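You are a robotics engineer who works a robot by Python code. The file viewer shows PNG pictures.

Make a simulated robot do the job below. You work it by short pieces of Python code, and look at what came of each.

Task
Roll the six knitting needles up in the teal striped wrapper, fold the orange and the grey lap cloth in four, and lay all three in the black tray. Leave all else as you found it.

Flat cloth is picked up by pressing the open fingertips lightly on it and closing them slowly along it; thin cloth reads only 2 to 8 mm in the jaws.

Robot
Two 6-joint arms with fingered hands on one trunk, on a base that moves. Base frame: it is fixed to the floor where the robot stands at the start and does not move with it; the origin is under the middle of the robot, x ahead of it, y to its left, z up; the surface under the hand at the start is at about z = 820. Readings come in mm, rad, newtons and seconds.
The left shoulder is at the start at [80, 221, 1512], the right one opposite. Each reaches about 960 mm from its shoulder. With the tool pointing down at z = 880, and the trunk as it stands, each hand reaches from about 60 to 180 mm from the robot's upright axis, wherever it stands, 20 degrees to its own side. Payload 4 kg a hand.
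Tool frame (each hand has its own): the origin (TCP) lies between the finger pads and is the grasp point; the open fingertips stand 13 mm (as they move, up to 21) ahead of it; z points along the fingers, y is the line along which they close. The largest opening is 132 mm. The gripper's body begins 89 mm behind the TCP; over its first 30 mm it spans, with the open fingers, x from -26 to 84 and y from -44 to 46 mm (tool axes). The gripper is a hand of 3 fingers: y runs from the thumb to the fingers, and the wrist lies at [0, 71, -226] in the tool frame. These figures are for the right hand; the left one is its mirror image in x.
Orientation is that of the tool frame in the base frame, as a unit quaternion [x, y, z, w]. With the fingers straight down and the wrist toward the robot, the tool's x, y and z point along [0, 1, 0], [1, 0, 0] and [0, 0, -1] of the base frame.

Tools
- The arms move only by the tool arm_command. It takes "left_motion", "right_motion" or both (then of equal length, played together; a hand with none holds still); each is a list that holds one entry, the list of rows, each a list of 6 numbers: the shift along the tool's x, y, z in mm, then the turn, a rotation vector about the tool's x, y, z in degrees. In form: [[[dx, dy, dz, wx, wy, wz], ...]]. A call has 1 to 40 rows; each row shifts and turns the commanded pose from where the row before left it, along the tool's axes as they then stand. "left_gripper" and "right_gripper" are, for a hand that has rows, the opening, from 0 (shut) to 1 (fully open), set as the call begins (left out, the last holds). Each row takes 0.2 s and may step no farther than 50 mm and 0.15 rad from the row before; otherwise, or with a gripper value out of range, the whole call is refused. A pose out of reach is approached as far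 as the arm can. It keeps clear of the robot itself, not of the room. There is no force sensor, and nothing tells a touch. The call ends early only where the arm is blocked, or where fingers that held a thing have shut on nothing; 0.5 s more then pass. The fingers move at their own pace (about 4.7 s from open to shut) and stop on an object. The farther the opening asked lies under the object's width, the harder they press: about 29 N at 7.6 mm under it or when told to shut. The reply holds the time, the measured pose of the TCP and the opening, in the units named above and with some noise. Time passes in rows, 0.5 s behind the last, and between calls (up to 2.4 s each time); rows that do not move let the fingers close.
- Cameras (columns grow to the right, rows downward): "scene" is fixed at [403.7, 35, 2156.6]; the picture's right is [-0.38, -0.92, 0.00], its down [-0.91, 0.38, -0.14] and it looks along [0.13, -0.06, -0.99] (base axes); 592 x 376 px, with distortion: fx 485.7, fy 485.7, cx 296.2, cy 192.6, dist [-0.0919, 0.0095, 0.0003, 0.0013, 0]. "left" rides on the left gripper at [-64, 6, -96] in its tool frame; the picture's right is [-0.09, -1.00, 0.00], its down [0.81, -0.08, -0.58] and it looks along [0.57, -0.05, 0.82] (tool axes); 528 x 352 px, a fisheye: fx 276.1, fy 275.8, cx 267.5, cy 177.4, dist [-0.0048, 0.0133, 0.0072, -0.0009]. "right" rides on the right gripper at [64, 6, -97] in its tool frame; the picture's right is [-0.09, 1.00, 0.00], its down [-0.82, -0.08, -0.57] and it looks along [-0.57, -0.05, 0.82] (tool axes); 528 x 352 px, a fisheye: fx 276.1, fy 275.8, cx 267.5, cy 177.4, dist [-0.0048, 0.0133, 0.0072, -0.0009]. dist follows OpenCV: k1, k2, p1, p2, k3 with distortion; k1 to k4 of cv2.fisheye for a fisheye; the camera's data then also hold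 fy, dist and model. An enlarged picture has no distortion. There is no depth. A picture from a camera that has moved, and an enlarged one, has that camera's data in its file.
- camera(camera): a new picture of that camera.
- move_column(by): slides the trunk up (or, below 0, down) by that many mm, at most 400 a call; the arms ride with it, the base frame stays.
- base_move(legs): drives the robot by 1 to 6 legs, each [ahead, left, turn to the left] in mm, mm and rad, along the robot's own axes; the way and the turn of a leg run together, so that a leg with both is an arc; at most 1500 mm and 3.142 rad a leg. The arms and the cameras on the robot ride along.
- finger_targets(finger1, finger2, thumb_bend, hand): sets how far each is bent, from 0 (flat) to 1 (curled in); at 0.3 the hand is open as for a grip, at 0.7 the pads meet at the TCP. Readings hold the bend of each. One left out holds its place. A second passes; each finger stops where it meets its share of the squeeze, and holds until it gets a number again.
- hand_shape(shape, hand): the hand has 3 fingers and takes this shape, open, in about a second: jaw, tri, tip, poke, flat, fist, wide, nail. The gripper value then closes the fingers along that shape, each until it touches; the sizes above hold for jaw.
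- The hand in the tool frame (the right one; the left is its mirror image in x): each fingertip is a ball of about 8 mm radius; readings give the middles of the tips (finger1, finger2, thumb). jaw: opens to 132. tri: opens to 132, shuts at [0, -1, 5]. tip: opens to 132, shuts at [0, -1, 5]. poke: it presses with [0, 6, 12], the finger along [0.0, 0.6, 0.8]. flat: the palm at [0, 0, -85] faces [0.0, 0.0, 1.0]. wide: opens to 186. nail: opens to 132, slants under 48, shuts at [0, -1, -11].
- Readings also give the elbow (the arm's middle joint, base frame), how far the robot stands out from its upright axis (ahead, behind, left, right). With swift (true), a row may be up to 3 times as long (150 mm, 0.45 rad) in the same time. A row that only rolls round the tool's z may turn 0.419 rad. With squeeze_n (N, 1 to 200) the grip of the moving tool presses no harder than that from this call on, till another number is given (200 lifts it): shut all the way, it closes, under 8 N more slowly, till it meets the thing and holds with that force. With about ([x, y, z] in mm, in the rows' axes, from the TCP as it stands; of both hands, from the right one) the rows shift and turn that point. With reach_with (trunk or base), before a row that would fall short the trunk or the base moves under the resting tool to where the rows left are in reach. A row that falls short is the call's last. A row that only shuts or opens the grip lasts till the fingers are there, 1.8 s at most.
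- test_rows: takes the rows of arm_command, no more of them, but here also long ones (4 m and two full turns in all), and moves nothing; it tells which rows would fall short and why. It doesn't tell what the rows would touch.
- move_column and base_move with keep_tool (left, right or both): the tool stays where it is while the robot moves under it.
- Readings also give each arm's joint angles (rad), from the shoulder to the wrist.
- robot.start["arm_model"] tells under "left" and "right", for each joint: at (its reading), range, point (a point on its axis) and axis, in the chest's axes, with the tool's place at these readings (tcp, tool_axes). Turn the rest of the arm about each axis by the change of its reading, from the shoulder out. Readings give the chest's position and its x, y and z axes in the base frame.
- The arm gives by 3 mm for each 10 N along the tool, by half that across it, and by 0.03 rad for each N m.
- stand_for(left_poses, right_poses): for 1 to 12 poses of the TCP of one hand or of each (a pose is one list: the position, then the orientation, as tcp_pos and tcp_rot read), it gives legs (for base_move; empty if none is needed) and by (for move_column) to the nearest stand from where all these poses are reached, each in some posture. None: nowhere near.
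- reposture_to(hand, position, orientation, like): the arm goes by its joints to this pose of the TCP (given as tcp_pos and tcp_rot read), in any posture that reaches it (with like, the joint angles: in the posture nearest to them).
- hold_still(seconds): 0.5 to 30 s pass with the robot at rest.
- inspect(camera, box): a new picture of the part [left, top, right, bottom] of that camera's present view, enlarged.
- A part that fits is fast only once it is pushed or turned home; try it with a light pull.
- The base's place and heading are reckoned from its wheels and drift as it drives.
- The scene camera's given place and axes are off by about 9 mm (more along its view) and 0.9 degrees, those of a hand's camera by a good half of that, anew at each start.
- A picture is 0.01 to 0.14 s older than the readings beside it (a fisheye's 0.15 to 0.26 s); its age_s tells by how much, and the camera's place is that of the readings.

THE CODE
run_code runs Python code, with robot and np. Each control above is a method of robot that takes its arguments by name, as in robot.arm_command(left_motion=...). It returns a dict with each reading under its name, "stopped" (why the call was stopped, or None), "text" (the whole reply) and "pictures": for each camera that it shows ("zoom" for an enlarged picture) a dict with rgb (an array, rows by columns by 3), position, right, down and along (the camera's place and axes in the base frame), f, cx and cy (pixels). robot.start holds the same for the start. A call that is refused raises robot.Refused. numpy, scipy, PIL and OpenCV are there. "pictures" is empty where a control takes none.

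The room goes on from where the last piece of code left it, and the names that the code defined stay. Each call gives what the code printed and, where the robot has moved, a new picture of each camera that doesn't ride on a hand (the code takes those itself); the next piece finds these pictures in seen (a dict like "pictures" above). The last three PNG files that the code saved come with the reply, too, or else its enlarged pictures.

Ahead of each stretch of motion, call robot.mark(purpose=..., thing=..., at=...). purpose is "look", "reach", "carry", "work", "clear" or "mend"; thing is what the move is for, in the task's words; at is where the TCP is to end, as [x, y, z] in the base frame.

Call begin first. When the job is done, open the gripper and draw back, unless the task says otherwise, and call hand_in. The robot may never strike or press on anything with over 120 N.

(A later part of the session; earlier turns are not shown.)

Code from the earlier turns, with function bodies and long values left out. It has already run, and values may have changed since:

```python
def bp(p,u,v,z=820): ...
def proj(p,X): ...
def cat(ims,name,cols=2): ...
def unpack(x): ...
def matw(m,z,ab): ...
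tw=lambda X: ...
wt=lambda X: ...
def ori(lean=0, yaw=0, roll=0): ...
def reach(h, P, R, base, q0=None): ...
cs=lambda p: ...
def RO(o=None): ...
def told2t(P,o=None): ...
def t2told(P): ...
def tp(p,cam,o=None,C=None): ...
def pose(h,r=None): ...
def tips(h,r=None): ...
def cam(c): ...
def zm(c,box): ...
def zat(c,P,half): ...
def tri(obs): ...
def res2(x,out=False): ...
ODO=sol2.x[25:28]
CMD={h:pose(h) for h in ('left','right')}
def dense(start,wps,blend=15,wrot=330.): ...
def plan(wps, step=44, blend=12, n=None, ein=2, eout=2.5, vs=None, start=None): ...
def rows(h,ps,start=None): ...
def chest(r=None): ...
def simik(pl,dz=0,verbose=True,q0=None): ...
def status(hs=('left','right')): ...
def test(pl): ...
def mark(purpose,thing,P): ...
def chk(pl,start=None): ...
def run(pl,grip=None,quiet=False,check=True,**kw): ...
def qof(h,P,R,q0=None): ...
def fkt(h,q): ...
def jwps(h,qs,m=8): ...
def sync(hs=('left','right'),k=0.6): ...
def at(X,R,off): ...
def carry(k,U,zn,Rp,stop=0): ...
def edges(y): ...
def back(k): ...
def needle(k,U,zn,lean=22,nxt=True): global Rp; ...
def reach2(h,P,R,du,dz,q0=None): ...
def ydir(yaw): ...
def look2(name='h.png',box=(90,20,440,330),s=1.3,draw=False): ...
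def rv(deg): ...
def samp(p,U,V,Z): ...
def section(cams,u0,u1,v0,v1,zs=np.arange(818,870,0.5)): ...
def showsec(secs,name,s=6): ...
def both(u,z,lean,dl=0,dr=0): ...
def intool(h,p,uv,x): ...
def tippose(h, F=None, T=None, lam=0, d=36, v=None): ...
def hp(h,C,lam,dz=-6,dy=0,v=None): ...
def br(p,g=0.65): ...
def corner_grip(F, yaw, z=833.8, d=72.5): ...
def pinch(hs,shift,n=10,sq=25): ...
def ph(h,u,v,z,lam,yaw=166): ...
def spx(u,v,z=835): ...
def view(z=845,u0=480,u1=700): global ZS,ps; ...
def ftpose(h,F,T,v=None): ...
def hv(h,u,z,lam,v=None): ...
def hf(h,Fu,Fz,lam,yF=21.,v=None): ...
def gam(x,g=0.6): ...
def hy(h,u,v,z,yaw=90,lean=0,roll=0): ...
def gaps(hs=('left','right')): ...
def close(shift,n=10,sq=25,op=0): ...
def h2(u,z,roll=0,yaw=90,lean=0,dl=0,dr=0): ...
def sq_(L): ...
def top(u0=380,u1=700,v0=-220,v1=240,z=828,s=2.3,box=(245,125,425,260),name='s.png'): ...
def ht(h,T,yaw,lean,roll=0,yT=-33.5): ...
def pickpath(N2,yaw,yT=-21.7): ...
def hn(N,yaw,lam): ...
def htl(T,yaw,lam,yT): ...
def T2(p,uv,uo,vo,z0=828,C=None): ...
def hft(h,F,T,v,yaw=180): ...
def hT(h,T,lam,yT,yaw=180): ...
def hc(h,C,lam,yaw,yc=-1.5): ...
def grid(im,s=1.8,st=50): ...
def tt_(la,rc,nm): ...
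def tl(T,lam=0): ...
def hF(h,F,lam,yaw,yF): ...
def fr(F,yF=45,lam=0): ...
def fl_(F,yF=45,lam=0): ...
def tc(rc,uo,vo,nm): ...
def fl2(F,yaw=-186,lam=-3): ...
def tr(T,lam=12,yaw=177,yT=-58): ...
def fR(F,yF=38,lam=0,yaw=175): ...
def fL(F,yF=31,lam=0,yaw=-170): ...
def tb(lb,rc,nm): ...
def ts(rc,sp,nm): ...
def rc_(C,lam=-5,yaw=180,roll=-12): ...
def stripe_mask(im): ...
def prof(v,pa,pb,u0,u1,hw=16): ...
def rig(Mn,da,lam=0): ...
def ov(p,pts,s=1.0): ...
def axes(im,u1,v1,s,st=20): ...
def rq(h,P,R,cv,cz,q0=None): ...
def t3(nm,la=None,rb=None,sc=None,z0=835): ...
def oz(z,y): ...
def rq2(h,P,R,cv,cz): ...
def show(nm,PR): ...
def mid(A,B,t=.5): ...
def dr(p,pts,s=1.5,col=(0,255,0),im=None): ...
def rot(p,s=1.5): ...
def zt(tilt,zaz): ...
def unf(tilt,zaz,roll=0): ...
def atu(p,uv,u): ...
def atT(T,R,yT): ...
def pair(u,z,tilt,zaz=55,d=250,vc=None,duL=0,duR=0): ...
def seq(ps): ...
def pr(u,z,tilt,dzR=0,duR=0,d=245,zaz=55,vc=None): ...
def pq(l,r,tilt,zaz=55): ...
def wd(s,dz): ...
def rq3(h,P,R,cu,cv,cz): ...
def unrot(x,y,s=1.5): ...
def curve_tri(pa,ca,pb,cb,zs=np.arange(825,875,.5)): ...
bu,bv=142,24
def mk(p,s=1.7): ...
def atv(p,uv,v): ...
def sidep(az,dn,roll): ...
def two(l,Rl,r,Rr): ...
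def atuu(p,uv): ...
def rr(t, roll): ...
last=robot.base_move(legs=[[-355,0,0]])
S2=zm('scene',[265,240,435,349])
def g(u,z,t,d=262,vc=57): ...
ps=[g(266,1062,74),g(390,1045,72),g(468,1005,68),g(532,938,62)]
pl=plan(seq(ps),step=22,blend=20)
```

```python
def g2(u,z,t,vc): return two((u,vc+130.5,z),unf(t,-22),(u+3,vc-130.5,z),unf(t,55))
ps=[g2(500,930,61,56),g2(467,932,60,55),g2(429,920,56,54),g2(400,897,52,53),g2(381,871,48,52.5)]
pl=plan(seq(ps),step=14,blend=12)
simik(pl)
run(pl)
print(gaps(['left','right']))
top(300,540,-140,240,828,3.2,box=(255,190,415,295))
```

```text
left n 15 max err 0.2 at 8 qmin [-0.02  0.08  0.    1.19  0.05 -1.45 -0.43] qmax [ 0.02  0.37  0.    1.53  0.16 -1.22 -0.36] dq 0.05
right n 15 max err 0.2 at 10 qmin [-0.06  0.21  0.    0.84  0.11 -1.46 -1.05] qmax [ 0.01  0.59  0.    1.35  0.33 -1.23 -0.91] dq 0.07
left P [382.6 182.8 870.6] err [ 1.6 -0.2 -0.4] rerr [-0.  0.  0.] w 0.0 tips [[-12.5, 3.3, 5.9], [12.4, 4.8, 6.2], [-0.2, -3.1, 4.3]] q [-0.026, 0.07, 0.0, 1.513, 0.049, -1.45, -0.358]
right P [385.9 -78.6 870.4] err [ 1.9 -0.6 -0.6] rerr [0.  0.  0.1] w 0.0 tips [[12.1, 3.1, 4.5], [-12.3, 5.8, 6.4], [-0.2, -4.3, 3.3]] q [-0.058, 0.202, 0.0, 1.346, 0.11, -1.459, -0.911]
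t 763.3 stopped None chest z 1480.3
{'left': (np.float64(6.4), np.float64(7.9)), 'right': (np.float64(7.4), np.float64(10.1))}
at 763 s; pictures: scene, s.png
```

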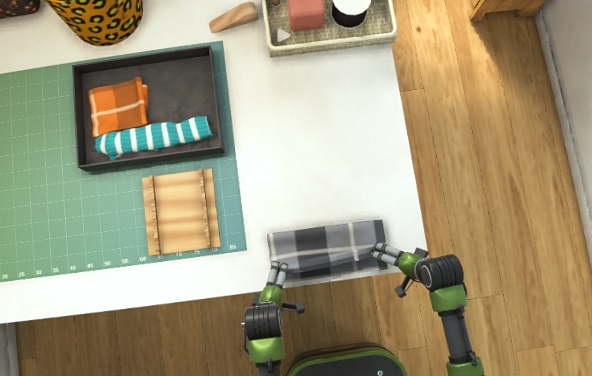

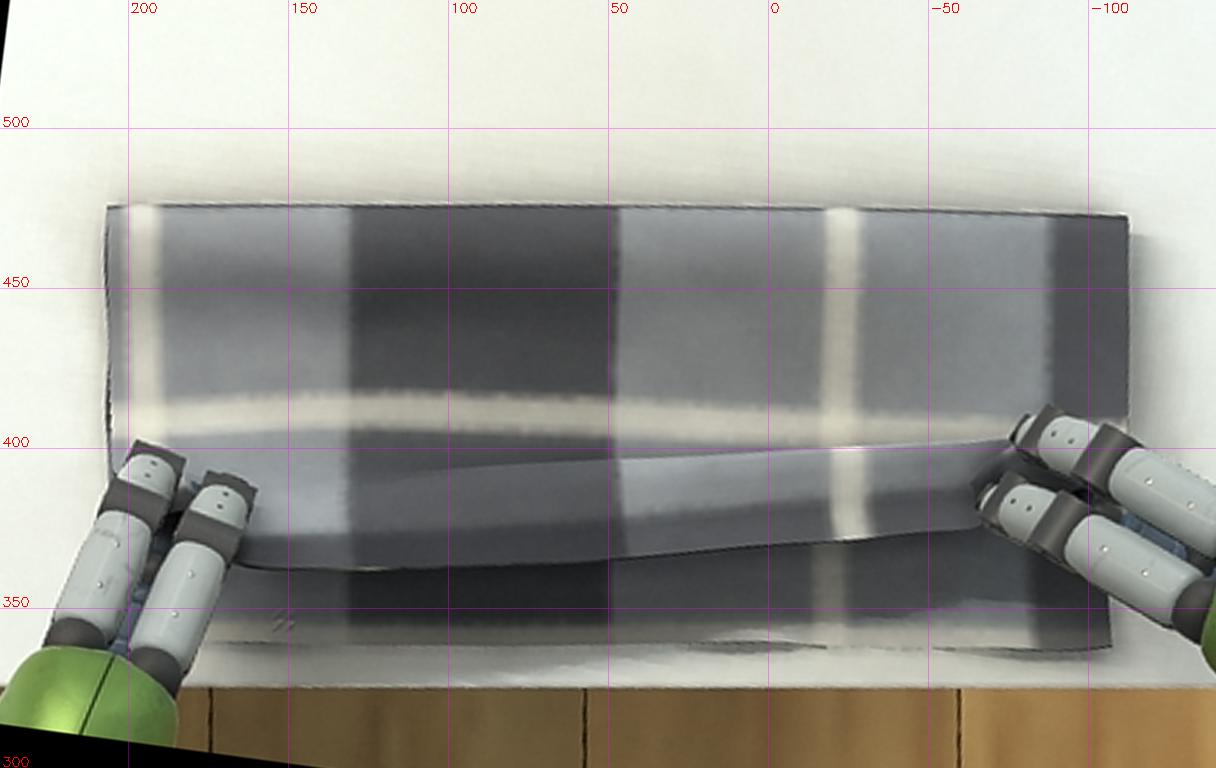

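```python
pD=two((348,183.5,842.5),unf(42,-22),(349,-78.5,842.5),unf(42,55))
pl=plan(seq([pD]),n=5)
run(pl,quiet=True)
dL=np.array([np.cos(np.radians(22)),-np.sin(np.radians(22)),0]); dR=np.array([np.cos(np.radians(55)),np.sin(np.radians(55)),0])
def wd(s,dz): return {'left':(pD['left'][0]-dL*s+[0,0,dz],pD['left'][1]),'right':(pD['right'][0]-dR*s+[0,0,dz],pD['right'][1])}
mark('clear','grey lap cloth',wd(34,12)['left'][0])
pl=plan(seq([wd(0,10),wd(34,12)]),n=10,blend=3,ein=.5)
run(pl,{'left':24,'right':24})
top(290,530,-140,240,826,3.2,box=(255,195,415,300))
look2('h5.png',box=(60,0,470,352),s=1.2)
```

```text
left P [318.3 196.1 854.3] err [ 1.8 -0.2 -0.2] rerr [0.1 0.1 0.1] w 25.5 tips [[-12.4, 21.5, 5.2], [11.9, 19.5, 5.1], [0.0, -20.6, 4.9]] q [-0.017, -0.045, 0.0, 1.628, 0.012, -1.552, -0.365]
right P [ 331.  -106.5  853.9] err [ 1.5 -0.2 -0.6] rerr [ 0.2  0.  -0. ] w 25.8 tips [[11.3, 20.3, 4.9], [-11.9, 19.5, 5.0], [0.0, -20.8, 4.1]] q [-0.038, 0.086, 0.0, 1.478, 0.03, -1.543, -0.925]
t 767.3 stopped None chest z 1480.3
at 767 s; pictures: scene, s.png, h5.png
```

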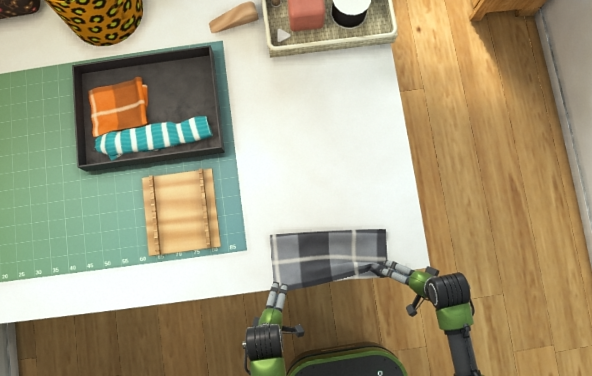

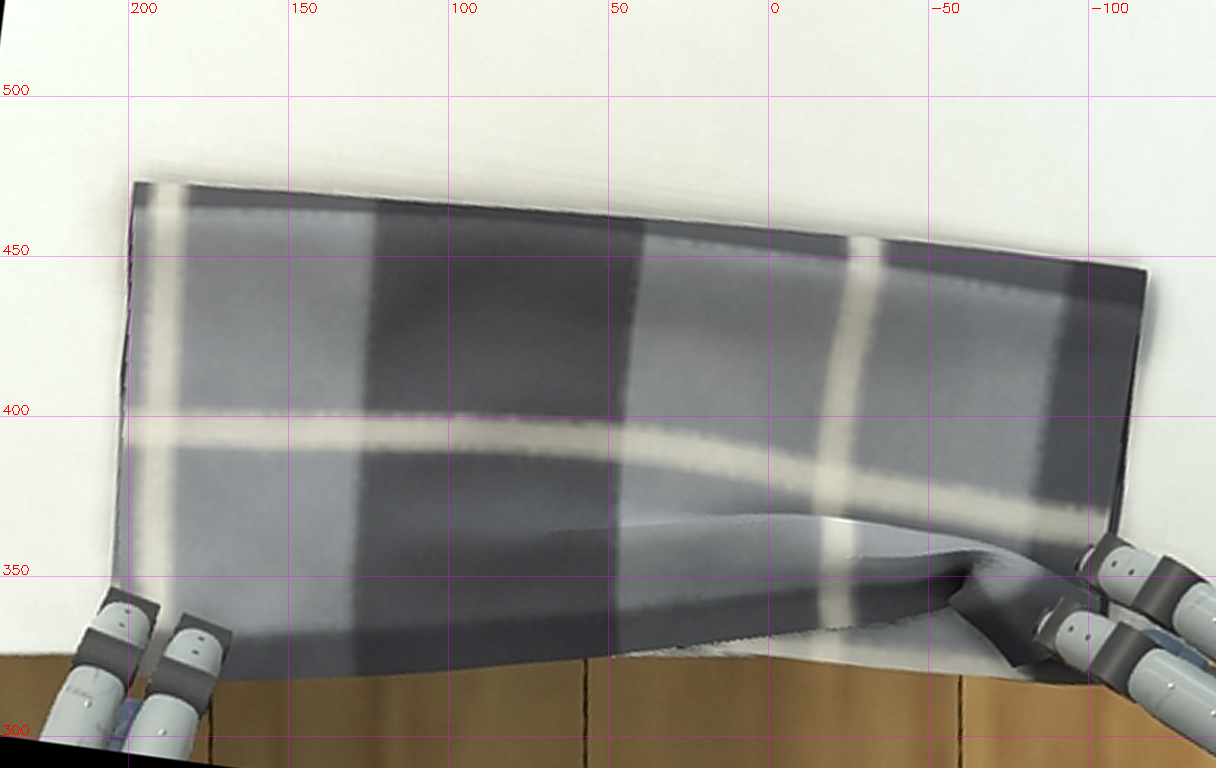

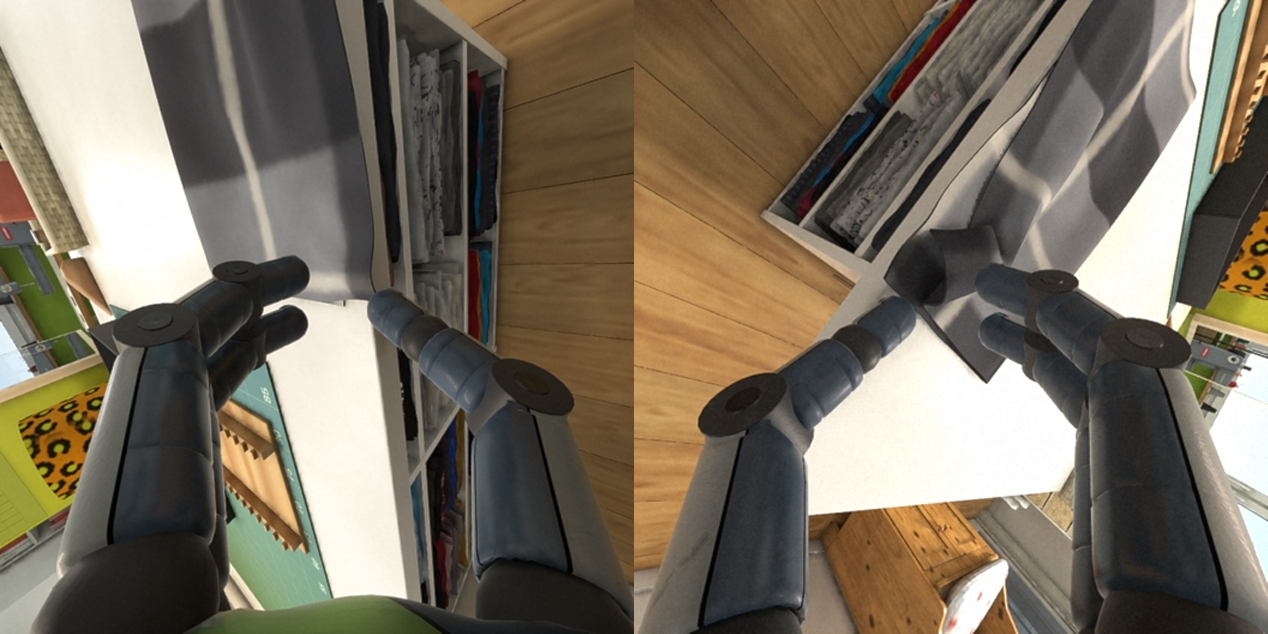

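```python
b=zat('right',(340,-70,835),75); S2=zat('scene',(345,-60,830),22); a=zat('left',(345,-50,835),35)
cat([grid(b['rgb'],1.7),grid(a['rgb'],1.7)],'z58a.png'); cat([grid(S2['rgb'],2)],'z58b.png',cols=1)
print(tips('right'),b['position'],a['position'])
```

```text
[[ 332.32  -85.01  863.9 ]
 [ 351.02  -98.75  863.24]
 [ 323.74 -116.88  836.91]] [ 247.46 -116.17  929.17] [242.96 158.75 935.64]
at 767 s; pictures: z58a.png, z58b.png
```

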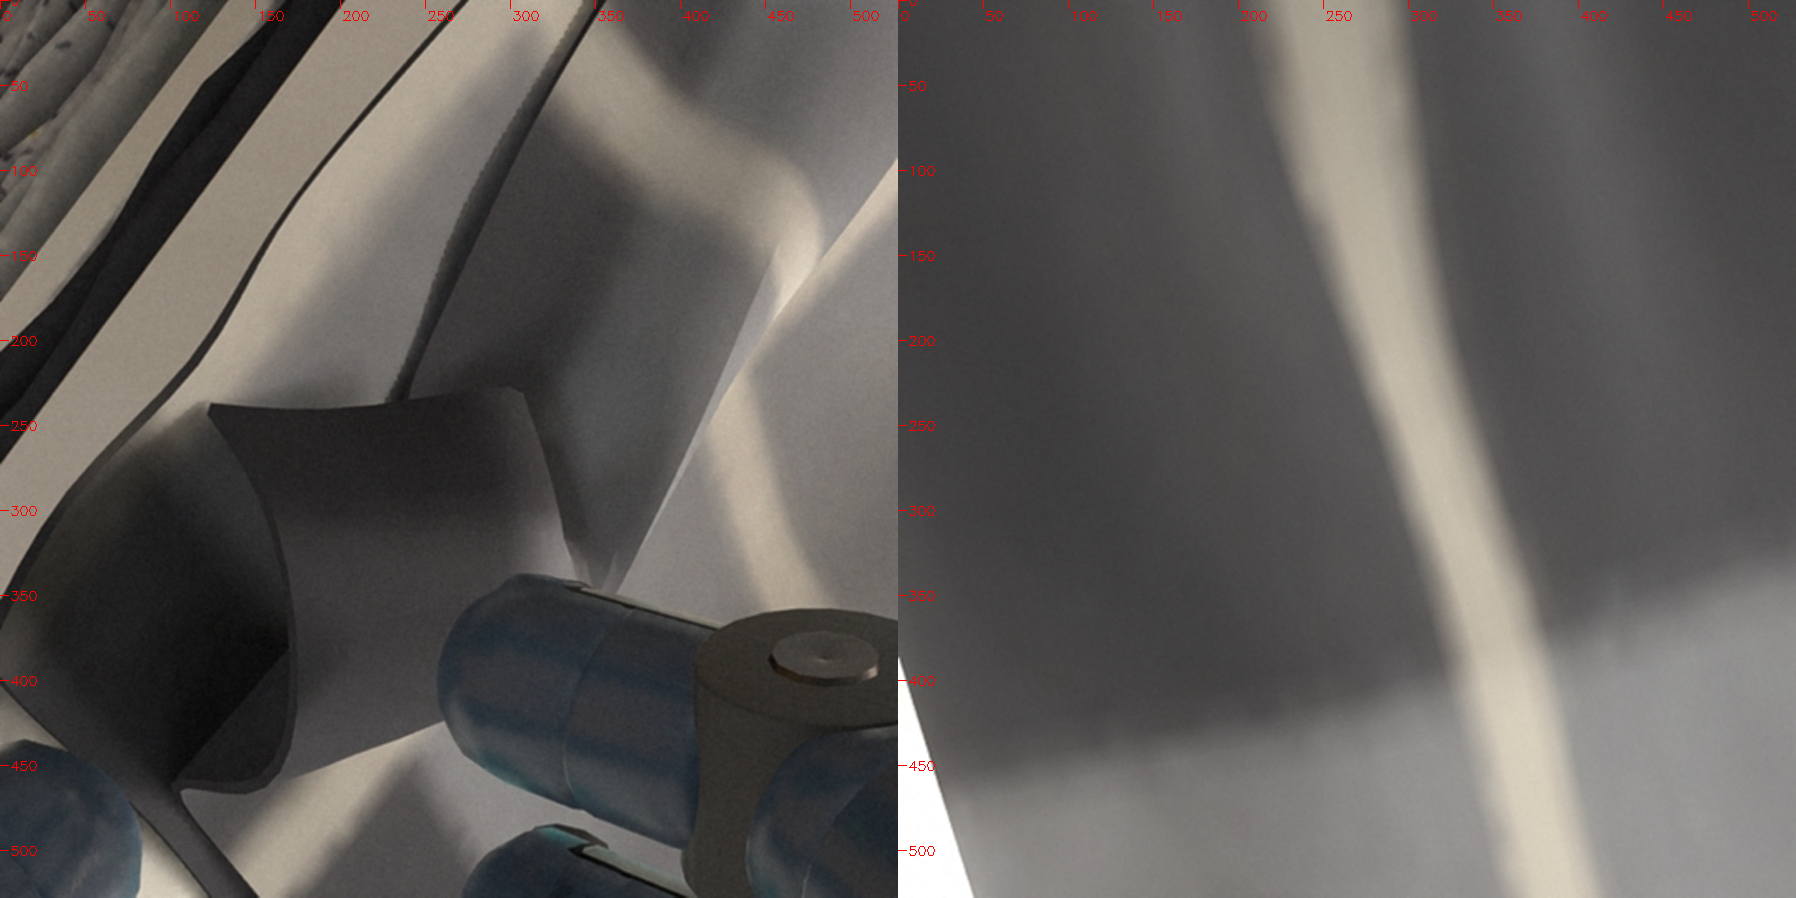

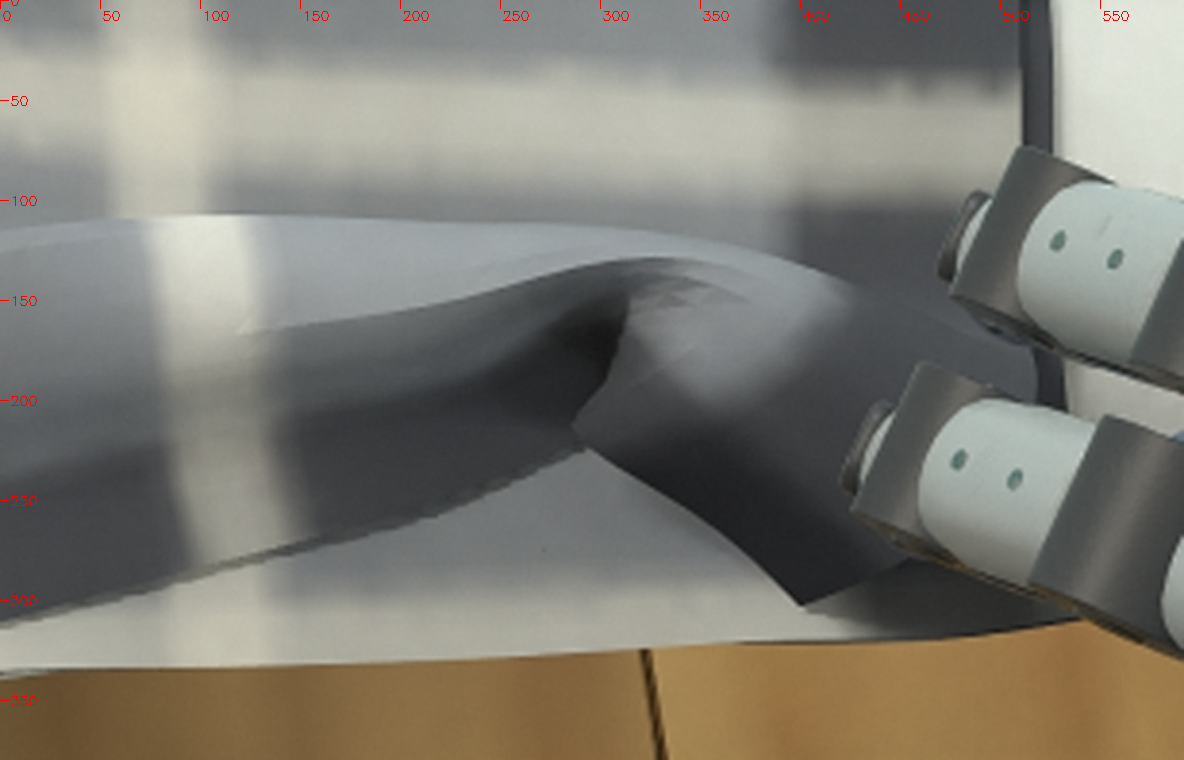

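```python
print('tip',tri([(b,(122,237)),(S2,(402,302))]))
print('pleat nose',tri([(b,(303,229)),(S2,(287,214))]))
print('foot',bp(b,105,463,825))
print('band x side edge',[np.round(bp(b,163,310,z),1) for z in (835,842,850)])
for o in curve_tri(b,[(135,260),(150,285),(163,315)],S2,[(402,302),(430,289),(455,280),(490,262)],np.arange(822,870,.5)): print('side',o)
print('apex',[np.round(bp(b,172,380,z),1) for z in (835,842,850)],[np.round(bp(b,165,450,z),1) for z in (830,836,842)])
print('bottom corner',bp(b,0,390,822))
a=zat('left',(322,185,826),60); S3=zat('scene',(330,180,826),18)
cat([grid(a['rgb'],1.6),grid(S3['rgb'],1.5)],'z59.png'); print(tips('left'))
```

```text
tip (array([321.1 , -76.9 , 824.19]), [np.float64(0.16541475047759358), np.float64(0.4594854179935279)])
pleat nose (array([342.15, -55.56, 833.65]), [np.float64(4.660971057017782e-05), np.float64(0.00012947141819148842)])
foot [ 343.19 -105.18  825.  ]
band x side edge [array([326.4, -83.4, 835. ]), array([320.6, -85.8, 842. ]), array([313.8, -88.6, 850. ])]
side (array([322.1, -79.2, 828.5]), np.float64(1.0))
side (array([323.5, -81.6, 833. ]), np.float64(0.0))
side (array([324.4, -84.9, 838. ]), np.float64(0.5))
apex [array([335.7, -89.8, 835. ]), array([329.2, -91.8, 842. ]), array([321.7, -94. , 850. ])] [array([348.1, -97.7, 830. ]), array([342. , -98.9, 836. ]), array([ 335.9, -100. ,  842. ])]
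bottom corner [ 320.48 -106.01  822.  ]
[[331.75 177.27 864.75]
 [339.36 200.4  863.52]
 [307.09 200.57 836.91]]
at 767 s; pictures: z59.png
```

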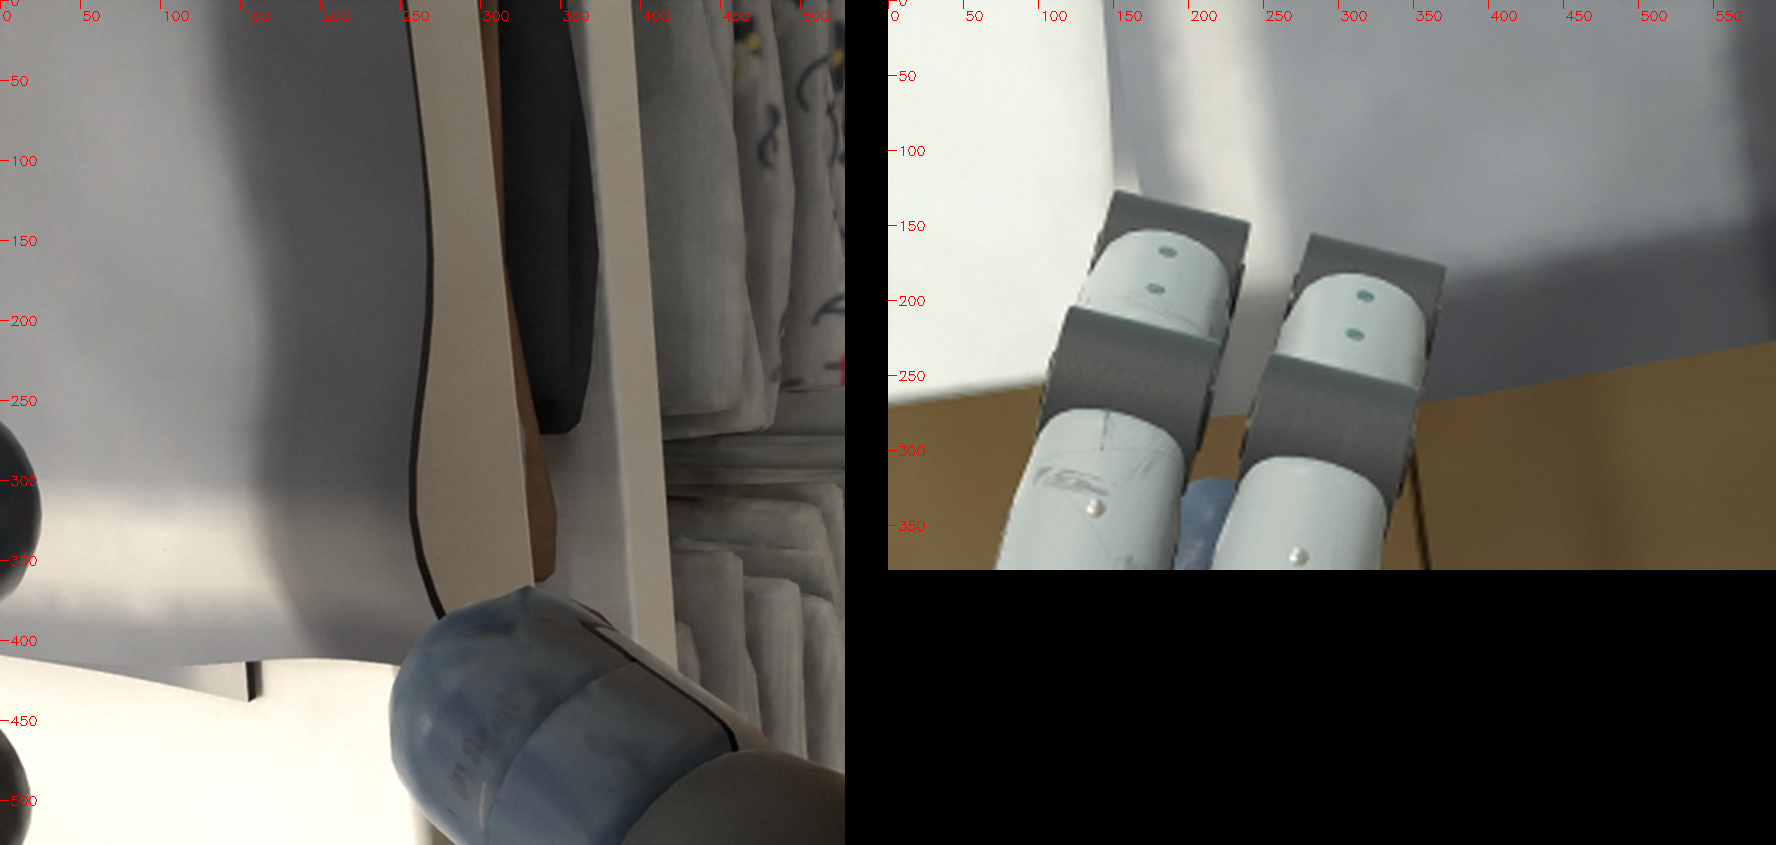

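```python
bu,bv=-215,21
print(rq3('left',CMD['left'][0],CMD['left'][1],bu,bv,1480),last['left_joint angles'])
for cz in (1440,1410,1380):
    print(cz)
    for P,R in (((385,46,835),ori(0,-94.7)),((385,46,868),ori(0,-94.7)),((388,55,890),ori(0,-100)),((390,75,945),ori(0,-125)),((350,130,900),ori(25,-60))):
        print('  L',P,rq3('left',P,R,bu,bv,cz))
    for P,R in (((345,-76,848),unf(42,45)),((315,-90,848),unf(42,87)),((315,-120,860),unf(42,87))):
        print('  R',P,rq3('right',P,R,bu,bv,cz))
```

```text
(np.float64(0.0), array([-0.02, -0.04,  0.  ,  1.61,  0.01, -1.55, -0.36])) [-0.017, -0.045, 0.0, 1.628, 0.012, -1.552, -0.365]
1440
  L (385, 46, 835) (np.float64(0.0), array([-0.47,  0.65,  0.  ,  0.73, -0.64, -1.66, -1.14]))
  L (385, 46, 868) (np.float64(0.1), array([-0.47,  0.61,  0.  ,  0.89, -0.65, -1.76, -1.22]))
  L (388, 55, 890) (np.float64(0.0), array([-0.46,  0.57,  0.  ,  1.02, -0.68, -1.77, -1.36]))
  L (390, 75, 945) (np.float64(0.0), array([-0.43,  0.45,  0.  ,  1.37, -0.69, -1.65, -1.87]))
  L (350, 130, 900) (np.float64(0.0), array([-0.18,  0.28,  0.  ,  1.52, -0.22, -1.97, -0.94]))
  R (345, -76, 848) (np.float64(0.2), array([-0.13,  0.1 ,  0.  ,  1.55,  0.02, -1.63, -0.65]))
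  R (315, -90, 848) (np.float64(0.0), array([-0.03,  0.19,  0.  ,  1.44,  0.03, -1.63, -1.49]))
  R (315, -120, 860) (np.float64(0.1), array([ 0.04,  0.19,  0.  ,  1.48,  0.03, -1.67, -1.55]))
1410
  L (385, 46, 835) (np.float64(0.1), array([-0.47,  0.61,  0.  ,  0.88, -0.65, -1.75, -1.22]))
  L (385, 46, 868) (np.float64(0.0), array([-0.47,  0.59,  0.  ,  1.  , -0.66, -1.84, -1.28]))
  L (388, 55, 890) (np.float64(0.0), array([-0.46,  0.56,  0.  ,  1.12, -0.69, -1.84, -1.42]))
  L (390, 75, 945) (np.float64(0.0), array([-0.43,  0.47,  0.  ,  1.43, -0.69, -1.71, -1.92]))
  L (350, 130, 900) (np.float64(12.8), array([-0.18,  0.3 ,  0.  ,  1.59, -0.22, -2.01, -0.96]))
  R (345, -76, 848) (np.float64(0.2), array([-0.13,  0.1 ,  0.  ,  1.64,  0.02, -1.72, -0.65]))
  R (315, -90, 848) (np.float64(0.0), array([-0.03,  0.19,  0.  ,  1.53,  0.03, -1.72, -1.49]))
  R (315, -120, 860) (np.float64(0.1), array([ 0.04,  0.19,  0.  ,  1.56,  0.04, -1.76, -1.55]))
1380
  L (385, 46, 835) (np.float64(0.0), array([-0.47,  0.59,  0.  ,  0.99, -0.66, -1.83, -1.28]))
  L (385, 46, 868) (np.float64(0.0), array([-0.47,  0.59,  0.  ,  1.1 , -0.68, -1.91, -1.34]))
  L (388, 55, 890) (np.float64(0.0), array([-0.46,  0.57,  0.  ,  1.2 , -0.71, -1.91, -1.48]))
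  L (390, 75, 945) (np.float64(0.0), array([-0.43,  0.49,  0.  ,  1.49, -0.7 , -1.77, -1.97]))
  L (350, 130, 900) (np.float64(37.8), array([-0.18,  0.32,  0.  ,  1.66, -0.23, -2.01, -0.98]))
  R (345, -76, 848) (np.float64(0.2), array([-0.13,  0.11,  0.  ,  1.72,  0.02, -1.8 , -0.65]))
  R (315, -90, 848) (np.float64(0.0), array([-0.03,  0.19,  0.  ,  1.61,  0.04, -1.8 , -1.48]))
  R (315, -120, 860) (np.float64(0.1), array([ 0.04,  0.2 ,  0.  ,  1.64,  0.04, -1.84, -1.55]))
at 767 s; pictures: none, as the robot has not moved
```

```python
status()
import inspect as _i
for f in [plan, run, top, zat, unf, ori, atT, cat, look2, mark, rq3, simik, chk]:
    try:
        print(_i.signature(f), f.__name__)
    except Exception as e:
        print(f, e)
r=top(290,530,-140,240,826,3.2,box=(255,195,415,300))
print(type(r))
```

```text
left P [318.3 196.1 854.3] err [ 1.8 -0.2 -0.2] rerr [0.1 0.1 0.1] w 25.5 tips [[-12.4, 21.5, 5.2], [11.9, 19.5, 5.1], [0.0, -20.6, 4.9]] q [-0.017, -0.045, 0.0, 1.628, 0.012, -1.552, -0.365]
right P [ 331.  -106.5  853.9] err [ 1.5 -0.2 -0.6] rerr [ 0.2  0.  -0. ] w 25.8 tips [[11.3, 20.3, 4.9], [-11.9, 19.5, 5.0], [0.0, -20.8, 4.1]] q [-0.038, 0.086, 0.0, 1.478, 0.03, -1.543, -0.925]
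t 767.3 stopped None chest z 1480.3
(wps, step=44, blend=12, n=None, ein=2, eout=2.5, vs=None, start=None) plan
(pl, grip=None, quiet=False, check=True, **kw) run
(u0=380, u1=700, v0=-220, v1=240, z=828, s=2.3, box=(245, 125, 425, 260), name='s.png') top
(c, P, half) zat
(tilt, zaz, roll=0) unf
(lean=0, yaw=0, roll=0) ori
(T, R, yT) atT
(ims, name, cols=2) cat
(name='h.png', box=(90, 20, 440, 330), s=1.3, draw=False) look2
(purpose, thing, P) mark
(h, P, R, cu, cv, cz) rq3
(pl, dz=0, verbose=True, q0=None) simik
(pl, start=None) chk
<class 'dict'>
at 767 s; pictures: s.png
```

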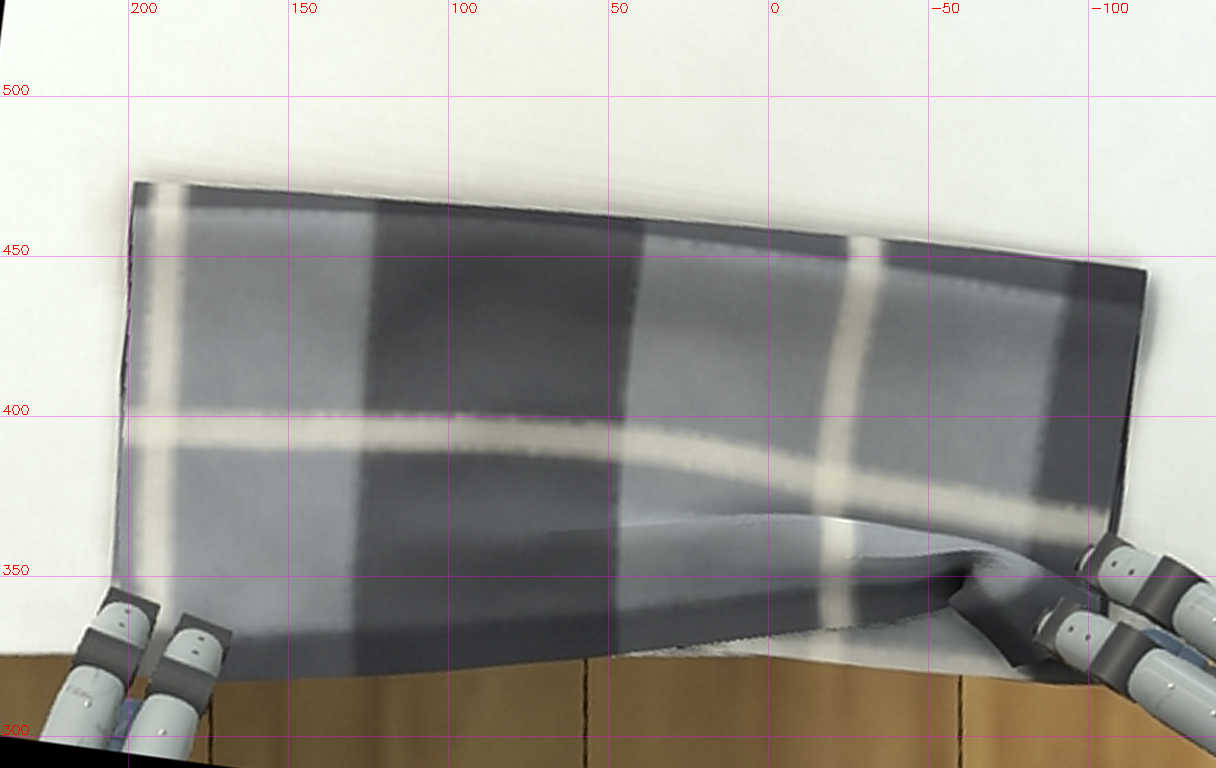

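```python
a=cam('right'); b=cam('left')
from PIL import Image
cat([np.array(Image.fromarray(b['rgb']).resize((900,600))),np.array(Image.fromarray(a['rgb']).resize((900,600)))],'h.png',2)
```

```text
at 767 s; pictures: h.png
```

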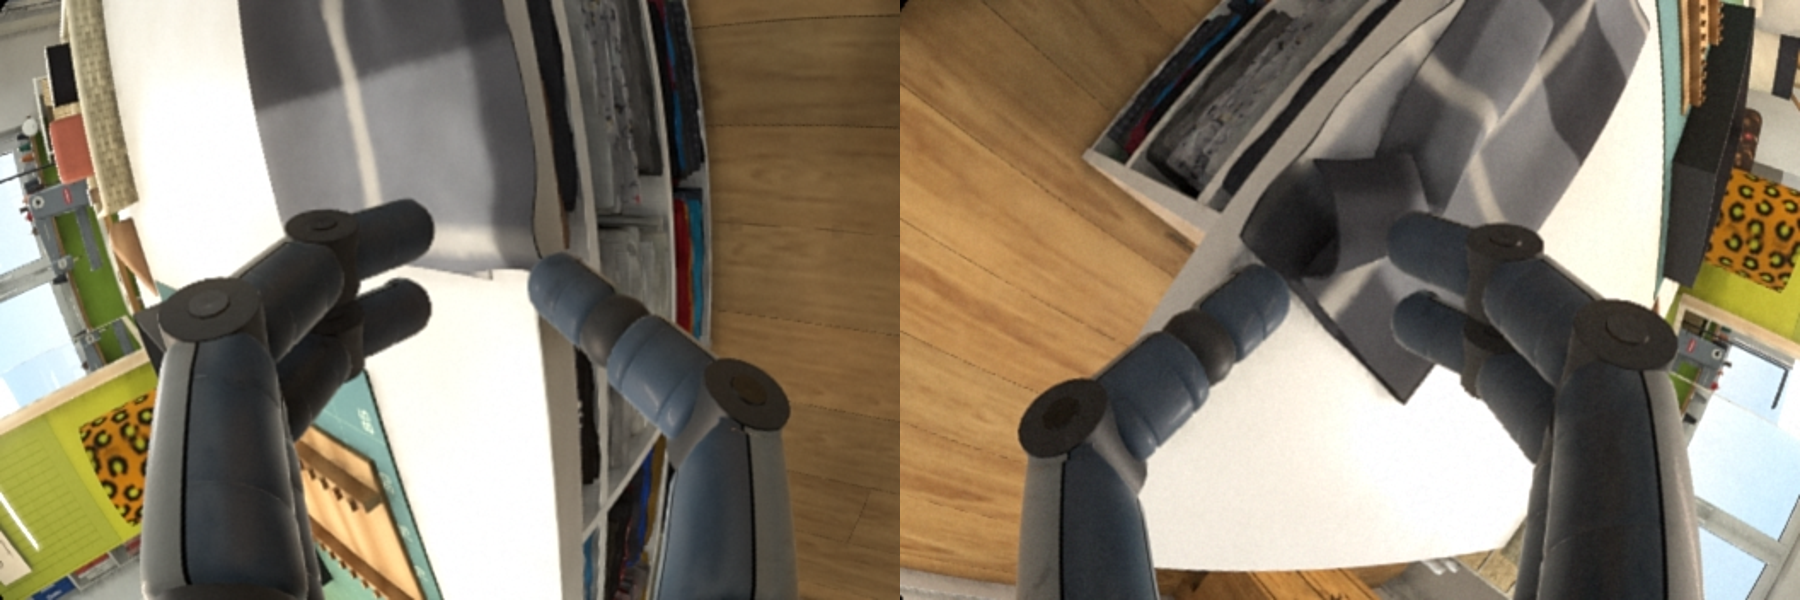

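```python
p=zm('right',[160,40,340,200])
print(p['rgb'].shape)
pts={'tip':(321,-77,824),'apex':(331,-90,842),'foot':(343,-105,825),'nose':(342,-56,834),'bc':(320,-106,823),'T1':(319,-103,832),'T2':(331,-90,832),'T3':(338,-83,832)}
from PIL import ImageDraw
im=Image.fromarray(p['rgb']).resize((p['rgb'].shape[1]*2,p['rgb'].shape[0]*2),Image.LANCZOS); d=ImageDraw.Draw(im)
for k,v in pts.items():
    uv=proj(p,np.array(v,float))[0]*2; d.ellipse([uv[0]-4,uv[1]-4,uv[0]+4,uv[1]+4],outline='red'); d.text((uv[0]+6,uv[1]),k,fill='yellow')
im.save('h.png')
print(tips('right'))
```

```text
(528, 528, 3)
[[ 332.32  -85.01  863.9 ]
 [ 351.02  -98.75  863.24]
 [ 323.74 -116.88  836.91]]
at 767 s; pictures: h.png
```

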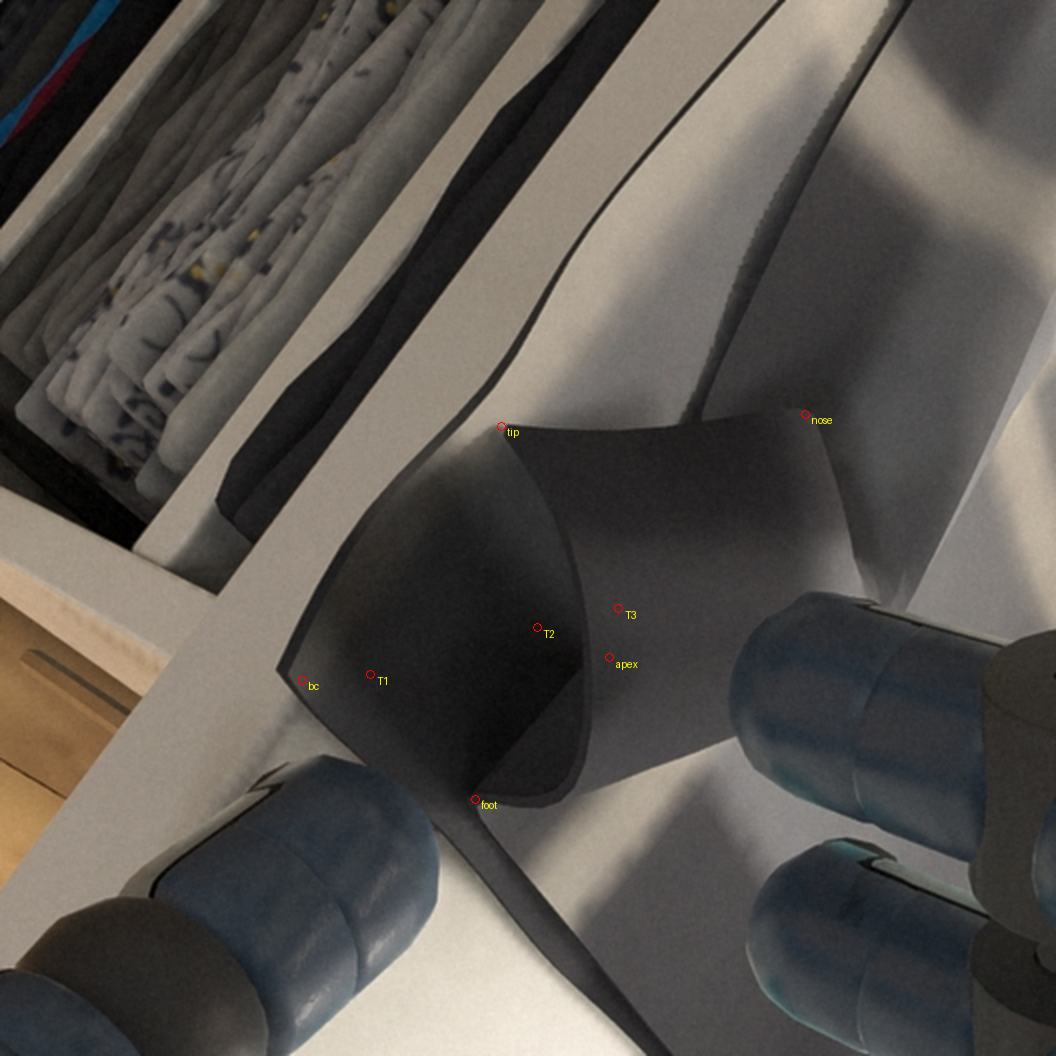

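```python
print([k for k in last if 'base' in k or 'chest' in k]); print(ODO)
Rr=unf(42,45)
cands={'left':[pose('left'),(np.array([350,130,900.]),ori(25,-60)),(np.array([385,46,870.]),ori(0,-94.7)),(np.array([385,46,834.8]),ori(0,-94.7))],
'right':[pose('right'),atT((319,-103,832),Rr,-20.5),atT((338,-83,832),Rr,-20.5),(np.array([317,-88,848.]),unf(42,87)),(np.array([310,-130,860.]),unf(42,87)),(np.array([300,-150,1000.]),unf(66,45))]}
for cz in (1440,1410,1380):
    print(cz)
    for h,ps in cands.items():
        for P,R in ps:
            e,q=rq3(h,P,R,-215,21,cz); print('  ',h,np.round(P),round(e,1),np.round(q,2))
```

```text
['chest position', 'chest axes']
[2.68 5.5  0.  ]
1440
   left [318. 196. 854.] 0.0 [-0.02 -0.04  0.    1.73  0.01 -1.67 -0.36]
   left [350. 130. 900.] 0.0 [-0.18  0.28  0.    1.52 -0.22 -1.97 -0.94]
   left [385.  46. 870.] 0.1 [-0.47  0.61  0.    0.9  -0.65 -1.77 -1.23]
   left [385.  46. 835.] 0.0 [-0.47  0.65  0.    0.72 -0.64 -1.66 -1.14]
   right [ 331. -107.  854.] 0.0 [-0.03  0.09  0.    1.58  0.03 -1.66 -0.93]
   right [328. -94. 849.] 0.1 [-0.09  0.05  0.    1.62  0.02 -1.64 -0.69]
   right [347. -74. 849.] 0.2 [-0.13  0.11  0.    1.55  0.02 -1.63 -0.65]
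   right [317. -88. 848.] 0.0 [-0.03  0.19  0.    1.44  0.03 -1.63 -1.49]
   right [ 310. -130.  860.] 0.1 [ 0.06  0.17  0.    1.5   0.03 -1.67 -1.58]
   right [ 300. -150. 1000.] 0.0 [ 0.23 -0.12  0.    2.07  0.38 -1.69 -0.92]
1410
   left [318. 196. 854.] 0.0 [-0.02 -0.03  0.    1.81  0.01 -1.75 -0.36]
   left [350. 130. 900.] 12.8 [-0.18  0.3   0.    1.59 -0.22 -2.01 -0.96]
   left [385.  46. 870.] 0.0 [-0.47  0.59  0.    1.01 -0.66 -1.85 -1.29]
   left [385.  46. 835.] 0.1 [-0.47  0.61  0.    0.88 -0.65 -1.75 -1.21]
   right [ 331. -107.  854.] 0.0 [-0.03  0.09  0.    1.67  0.03 -1.74 -0.92]
   right [328. -94. 849.] 0.1 [-0.09  0.05  0.    1.7   0.02 -1.73 -0.69]
   right [347. -74. 849.] 0.2 [-0.13  0.11  0.    1.63  0.02 -1.72 -0.65]
   right [317. -88. 848.] 0.0 [-0.03  0.19  0.    1.52  0.03 -1.72 -1.48]
   right [ 310. -130.  860.] 0.1 [ 0.06  0.18  0.    1.58  0.03 -1.76 -1.57]
   right [ 300. -150. 1000.] 0.0 [ 0.23 -0.09  0.    2.14  0.39 -1.78 -0.89]
1380
   left [318. 196. 854.] 0.0 [-0.02 -0.02  0.    1.89  0.01 -1.84 -0.35]
   left [350. 130. 900.] 37.8 [-0.18  0.32  0.    1.66 -0.23 -2.01 -0.98]
   left [385.  46. 870.] 0.0 [-0.47  0.59  0.    1.1  -0.68 -1.92 -1.35]
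   left [385.  46. 835.] 0.0 [-0.47  0.59  0.    0.99 -0.66 -1.83 -1.28]
   right [ 331. -107.  854.] 0.0 [-0.03  0.1   0.    1.74  0.03 -1.83 -0.92]
   right [328. -94. 849.] 0.1 [-0.09  0.06  0.    1.78  0.02 -1.82 -0.69]
   right [347. -74. 849.] 0.2 [-0.13  0.12  0.    1.71  0.02 -1.8  -0.65]
   right [317. -88. 848.] 0.0 [-0.03  0.2   0.    1.6   0.04 -1.8  -1.48]
   right [ 310. -130.  860.] 0.1 [ 0.06  0.19  0.    1.65  0.04 -1.84 -1.57]
   right [ 300. -150. 1000.] 0.0 [ 0.23 -0.06  0.    2.2   0.4  -1.87 -0.85]
at 767 s; pictures: none, as the robot has not moved
```

```python
PIN=np.array([390,46,834.8]); RP=ori(0,-94.7)
mark('reach','grey lap cloth',PIN)
last=robot.move_column(by=-40,keep_tool='both')
print(last['stopped'])
for h in ('left','right'): CMD[h]=pose(h)
status()
pl=plan({'left':[(np.array([335,165,880.]),mid((np.zeros(3),CMD['left'][1]),(np.zeros(3),RP),.25)[1]),(np.array([375,85,885.]),mid((np.zeros(3),CMD['left'][1]),(np.zeros(3),RP),.75)[1]),(np.array([390,46,858.]),RP)]},step=36)
simik(pl); print(chk(pl),len(pl['left']))
```

```text
None
left P [318.  196.5 854.2] err [0. 0. 0.] rerr [0. 0. 0.] w 25.5 tips [[-12.4, 21.5, 5.2], [11.9, 19.5, 5.1], [0.0, -20.6, 4.9]] q [-0.016, -0.051, 0.0, 1.749, 0.012, -1.669, -0.363]
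right P [ 330.6 -106.4  854.1] err [0. 0. 0.] rerr [0. 0. 0.] w 25.8 tips [[11.3, 20.3, 4.9], [-11.9, 19.5, 5.0], [0.0, -20.8, 4.1]] q [-0.038, 0.079, 0.0, 1.604, 0.03, -1.66, -0.92]
t 768.5 stopped None chest z 1440.6
left n 16 max err 0.1 at 0 qmin [-0.46 -0.03  0.    0.83 -0.65 -1.91 -1.2 ] qmax [-0.02  0.63  0.    1.73 -0.   -1.68 -0.38] dq 0.12
True 16
at 769 s; pictures: scene
```

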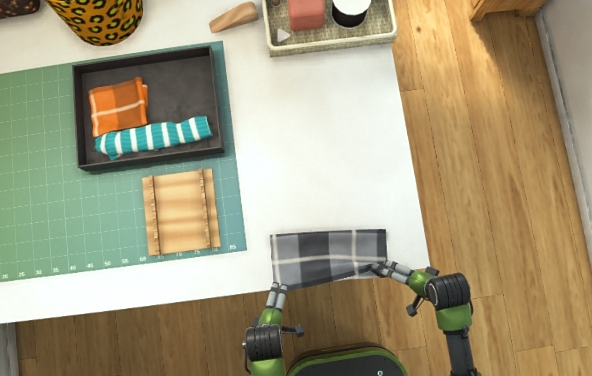

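```python
R0=CMD['left'][1]; Z=np.zeros(3)
pl=plan({'left':[(np.array([335,165,882.]),mid((Z,R0),(Z,RP),.25)[1]),(np.array([378,80,885.]),mid((Z,R0),(Z,RP),.8)[1]),(np.array([390,46,860.]),RP),(PIN,RP)]},step=36,vs=[1,1,.9,.4],blend=8)
for P,R in pl['left']:
    print(np.round(P,1), 'thumb z',round((P+R@np.array([0,-36.5,6]))[2]-8,1),'fing z',round((P+R@np.array([0,36.5,6]))[2]-8,1))
simik(pl)
run(pl,{'left':56})
print(tips('left'))
look2('h.png')
top(290,530,-140,240,826,3.2,box=(255,195,415,300))
```

```text
[319.2 194.1 856.3] thumb z 819.7 fing z 867.8
[323.  187.2 862.4] thumb z 826.7 fing z 872.7
[328.  178.  870.5] thumb z 836.2 fing z 879.2
[333.  168.7 878.7] thumb z 845.7 fing z 885.6
[338.4 158.3 882.2] thumb z 850.9 fing z 887.3
[344.1 146.9 882.6] thumb z 852.9 fing z 885.7
[349.9 135.6 883. ] thumb z 855.1 fing z 884.1
[355.6 124.3 883.4] thumb z 857.3 fing z 882.4
[361.3 112.9 883.8] thumb z 859.5 fing z 880.7
[367.1 101.6 884.2] thumb z 861.8 fing z 879.1
[372.8  90.3 884.6] thumb z 864.1 fing z 877.4
[378.3  79.  883.8] thumb z 865.1 fing z 874.6
[382.3  67.7 876. ] thumb z 858.9 fing z 865.1
[386.3  56.5 867.7] thumb z 852.3 fing z 855.2
[389.7  46.7 858.8] thumb z 844.7 fing z 844.9
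[390.   46.  845.9] thumb z 831.9 fing z 831.9
[390.   46.  837.6] thumb z 823.6 fing z 823.6
[390.   46.  834.8] thumb z 820.8 fing z 820.8
left n 18 max err 0.1 at 0 qmin [-0.46 -0.03  0.    0.7  -0.64 -1.91 -1.2 ] qmax [-0.02  0.66  0.    1.73 -0.   -1.65 -0.38] dq 0.13
left P [390.   44.8 835.8] err [ 0.  -1.2  1. ] rerr [-0.1 -0.1 -0.1] w 56.1 tips [[-12.1, 36.8, 5.0], [11.6, 36.3, 4.9], [0.0, -37.3, 4.6]] q [-0.468, 0.632, 0.0, 0.764, -0.641, -1.67, -1.159]
t 772.6 stopped None chest z 1440.7
[[374.93   9.16 830.83]
 [398.58   7.68 830.99]
 [393.17  82.   831.14]]
at 773 s; pictures: scene, h.png, s.png
```

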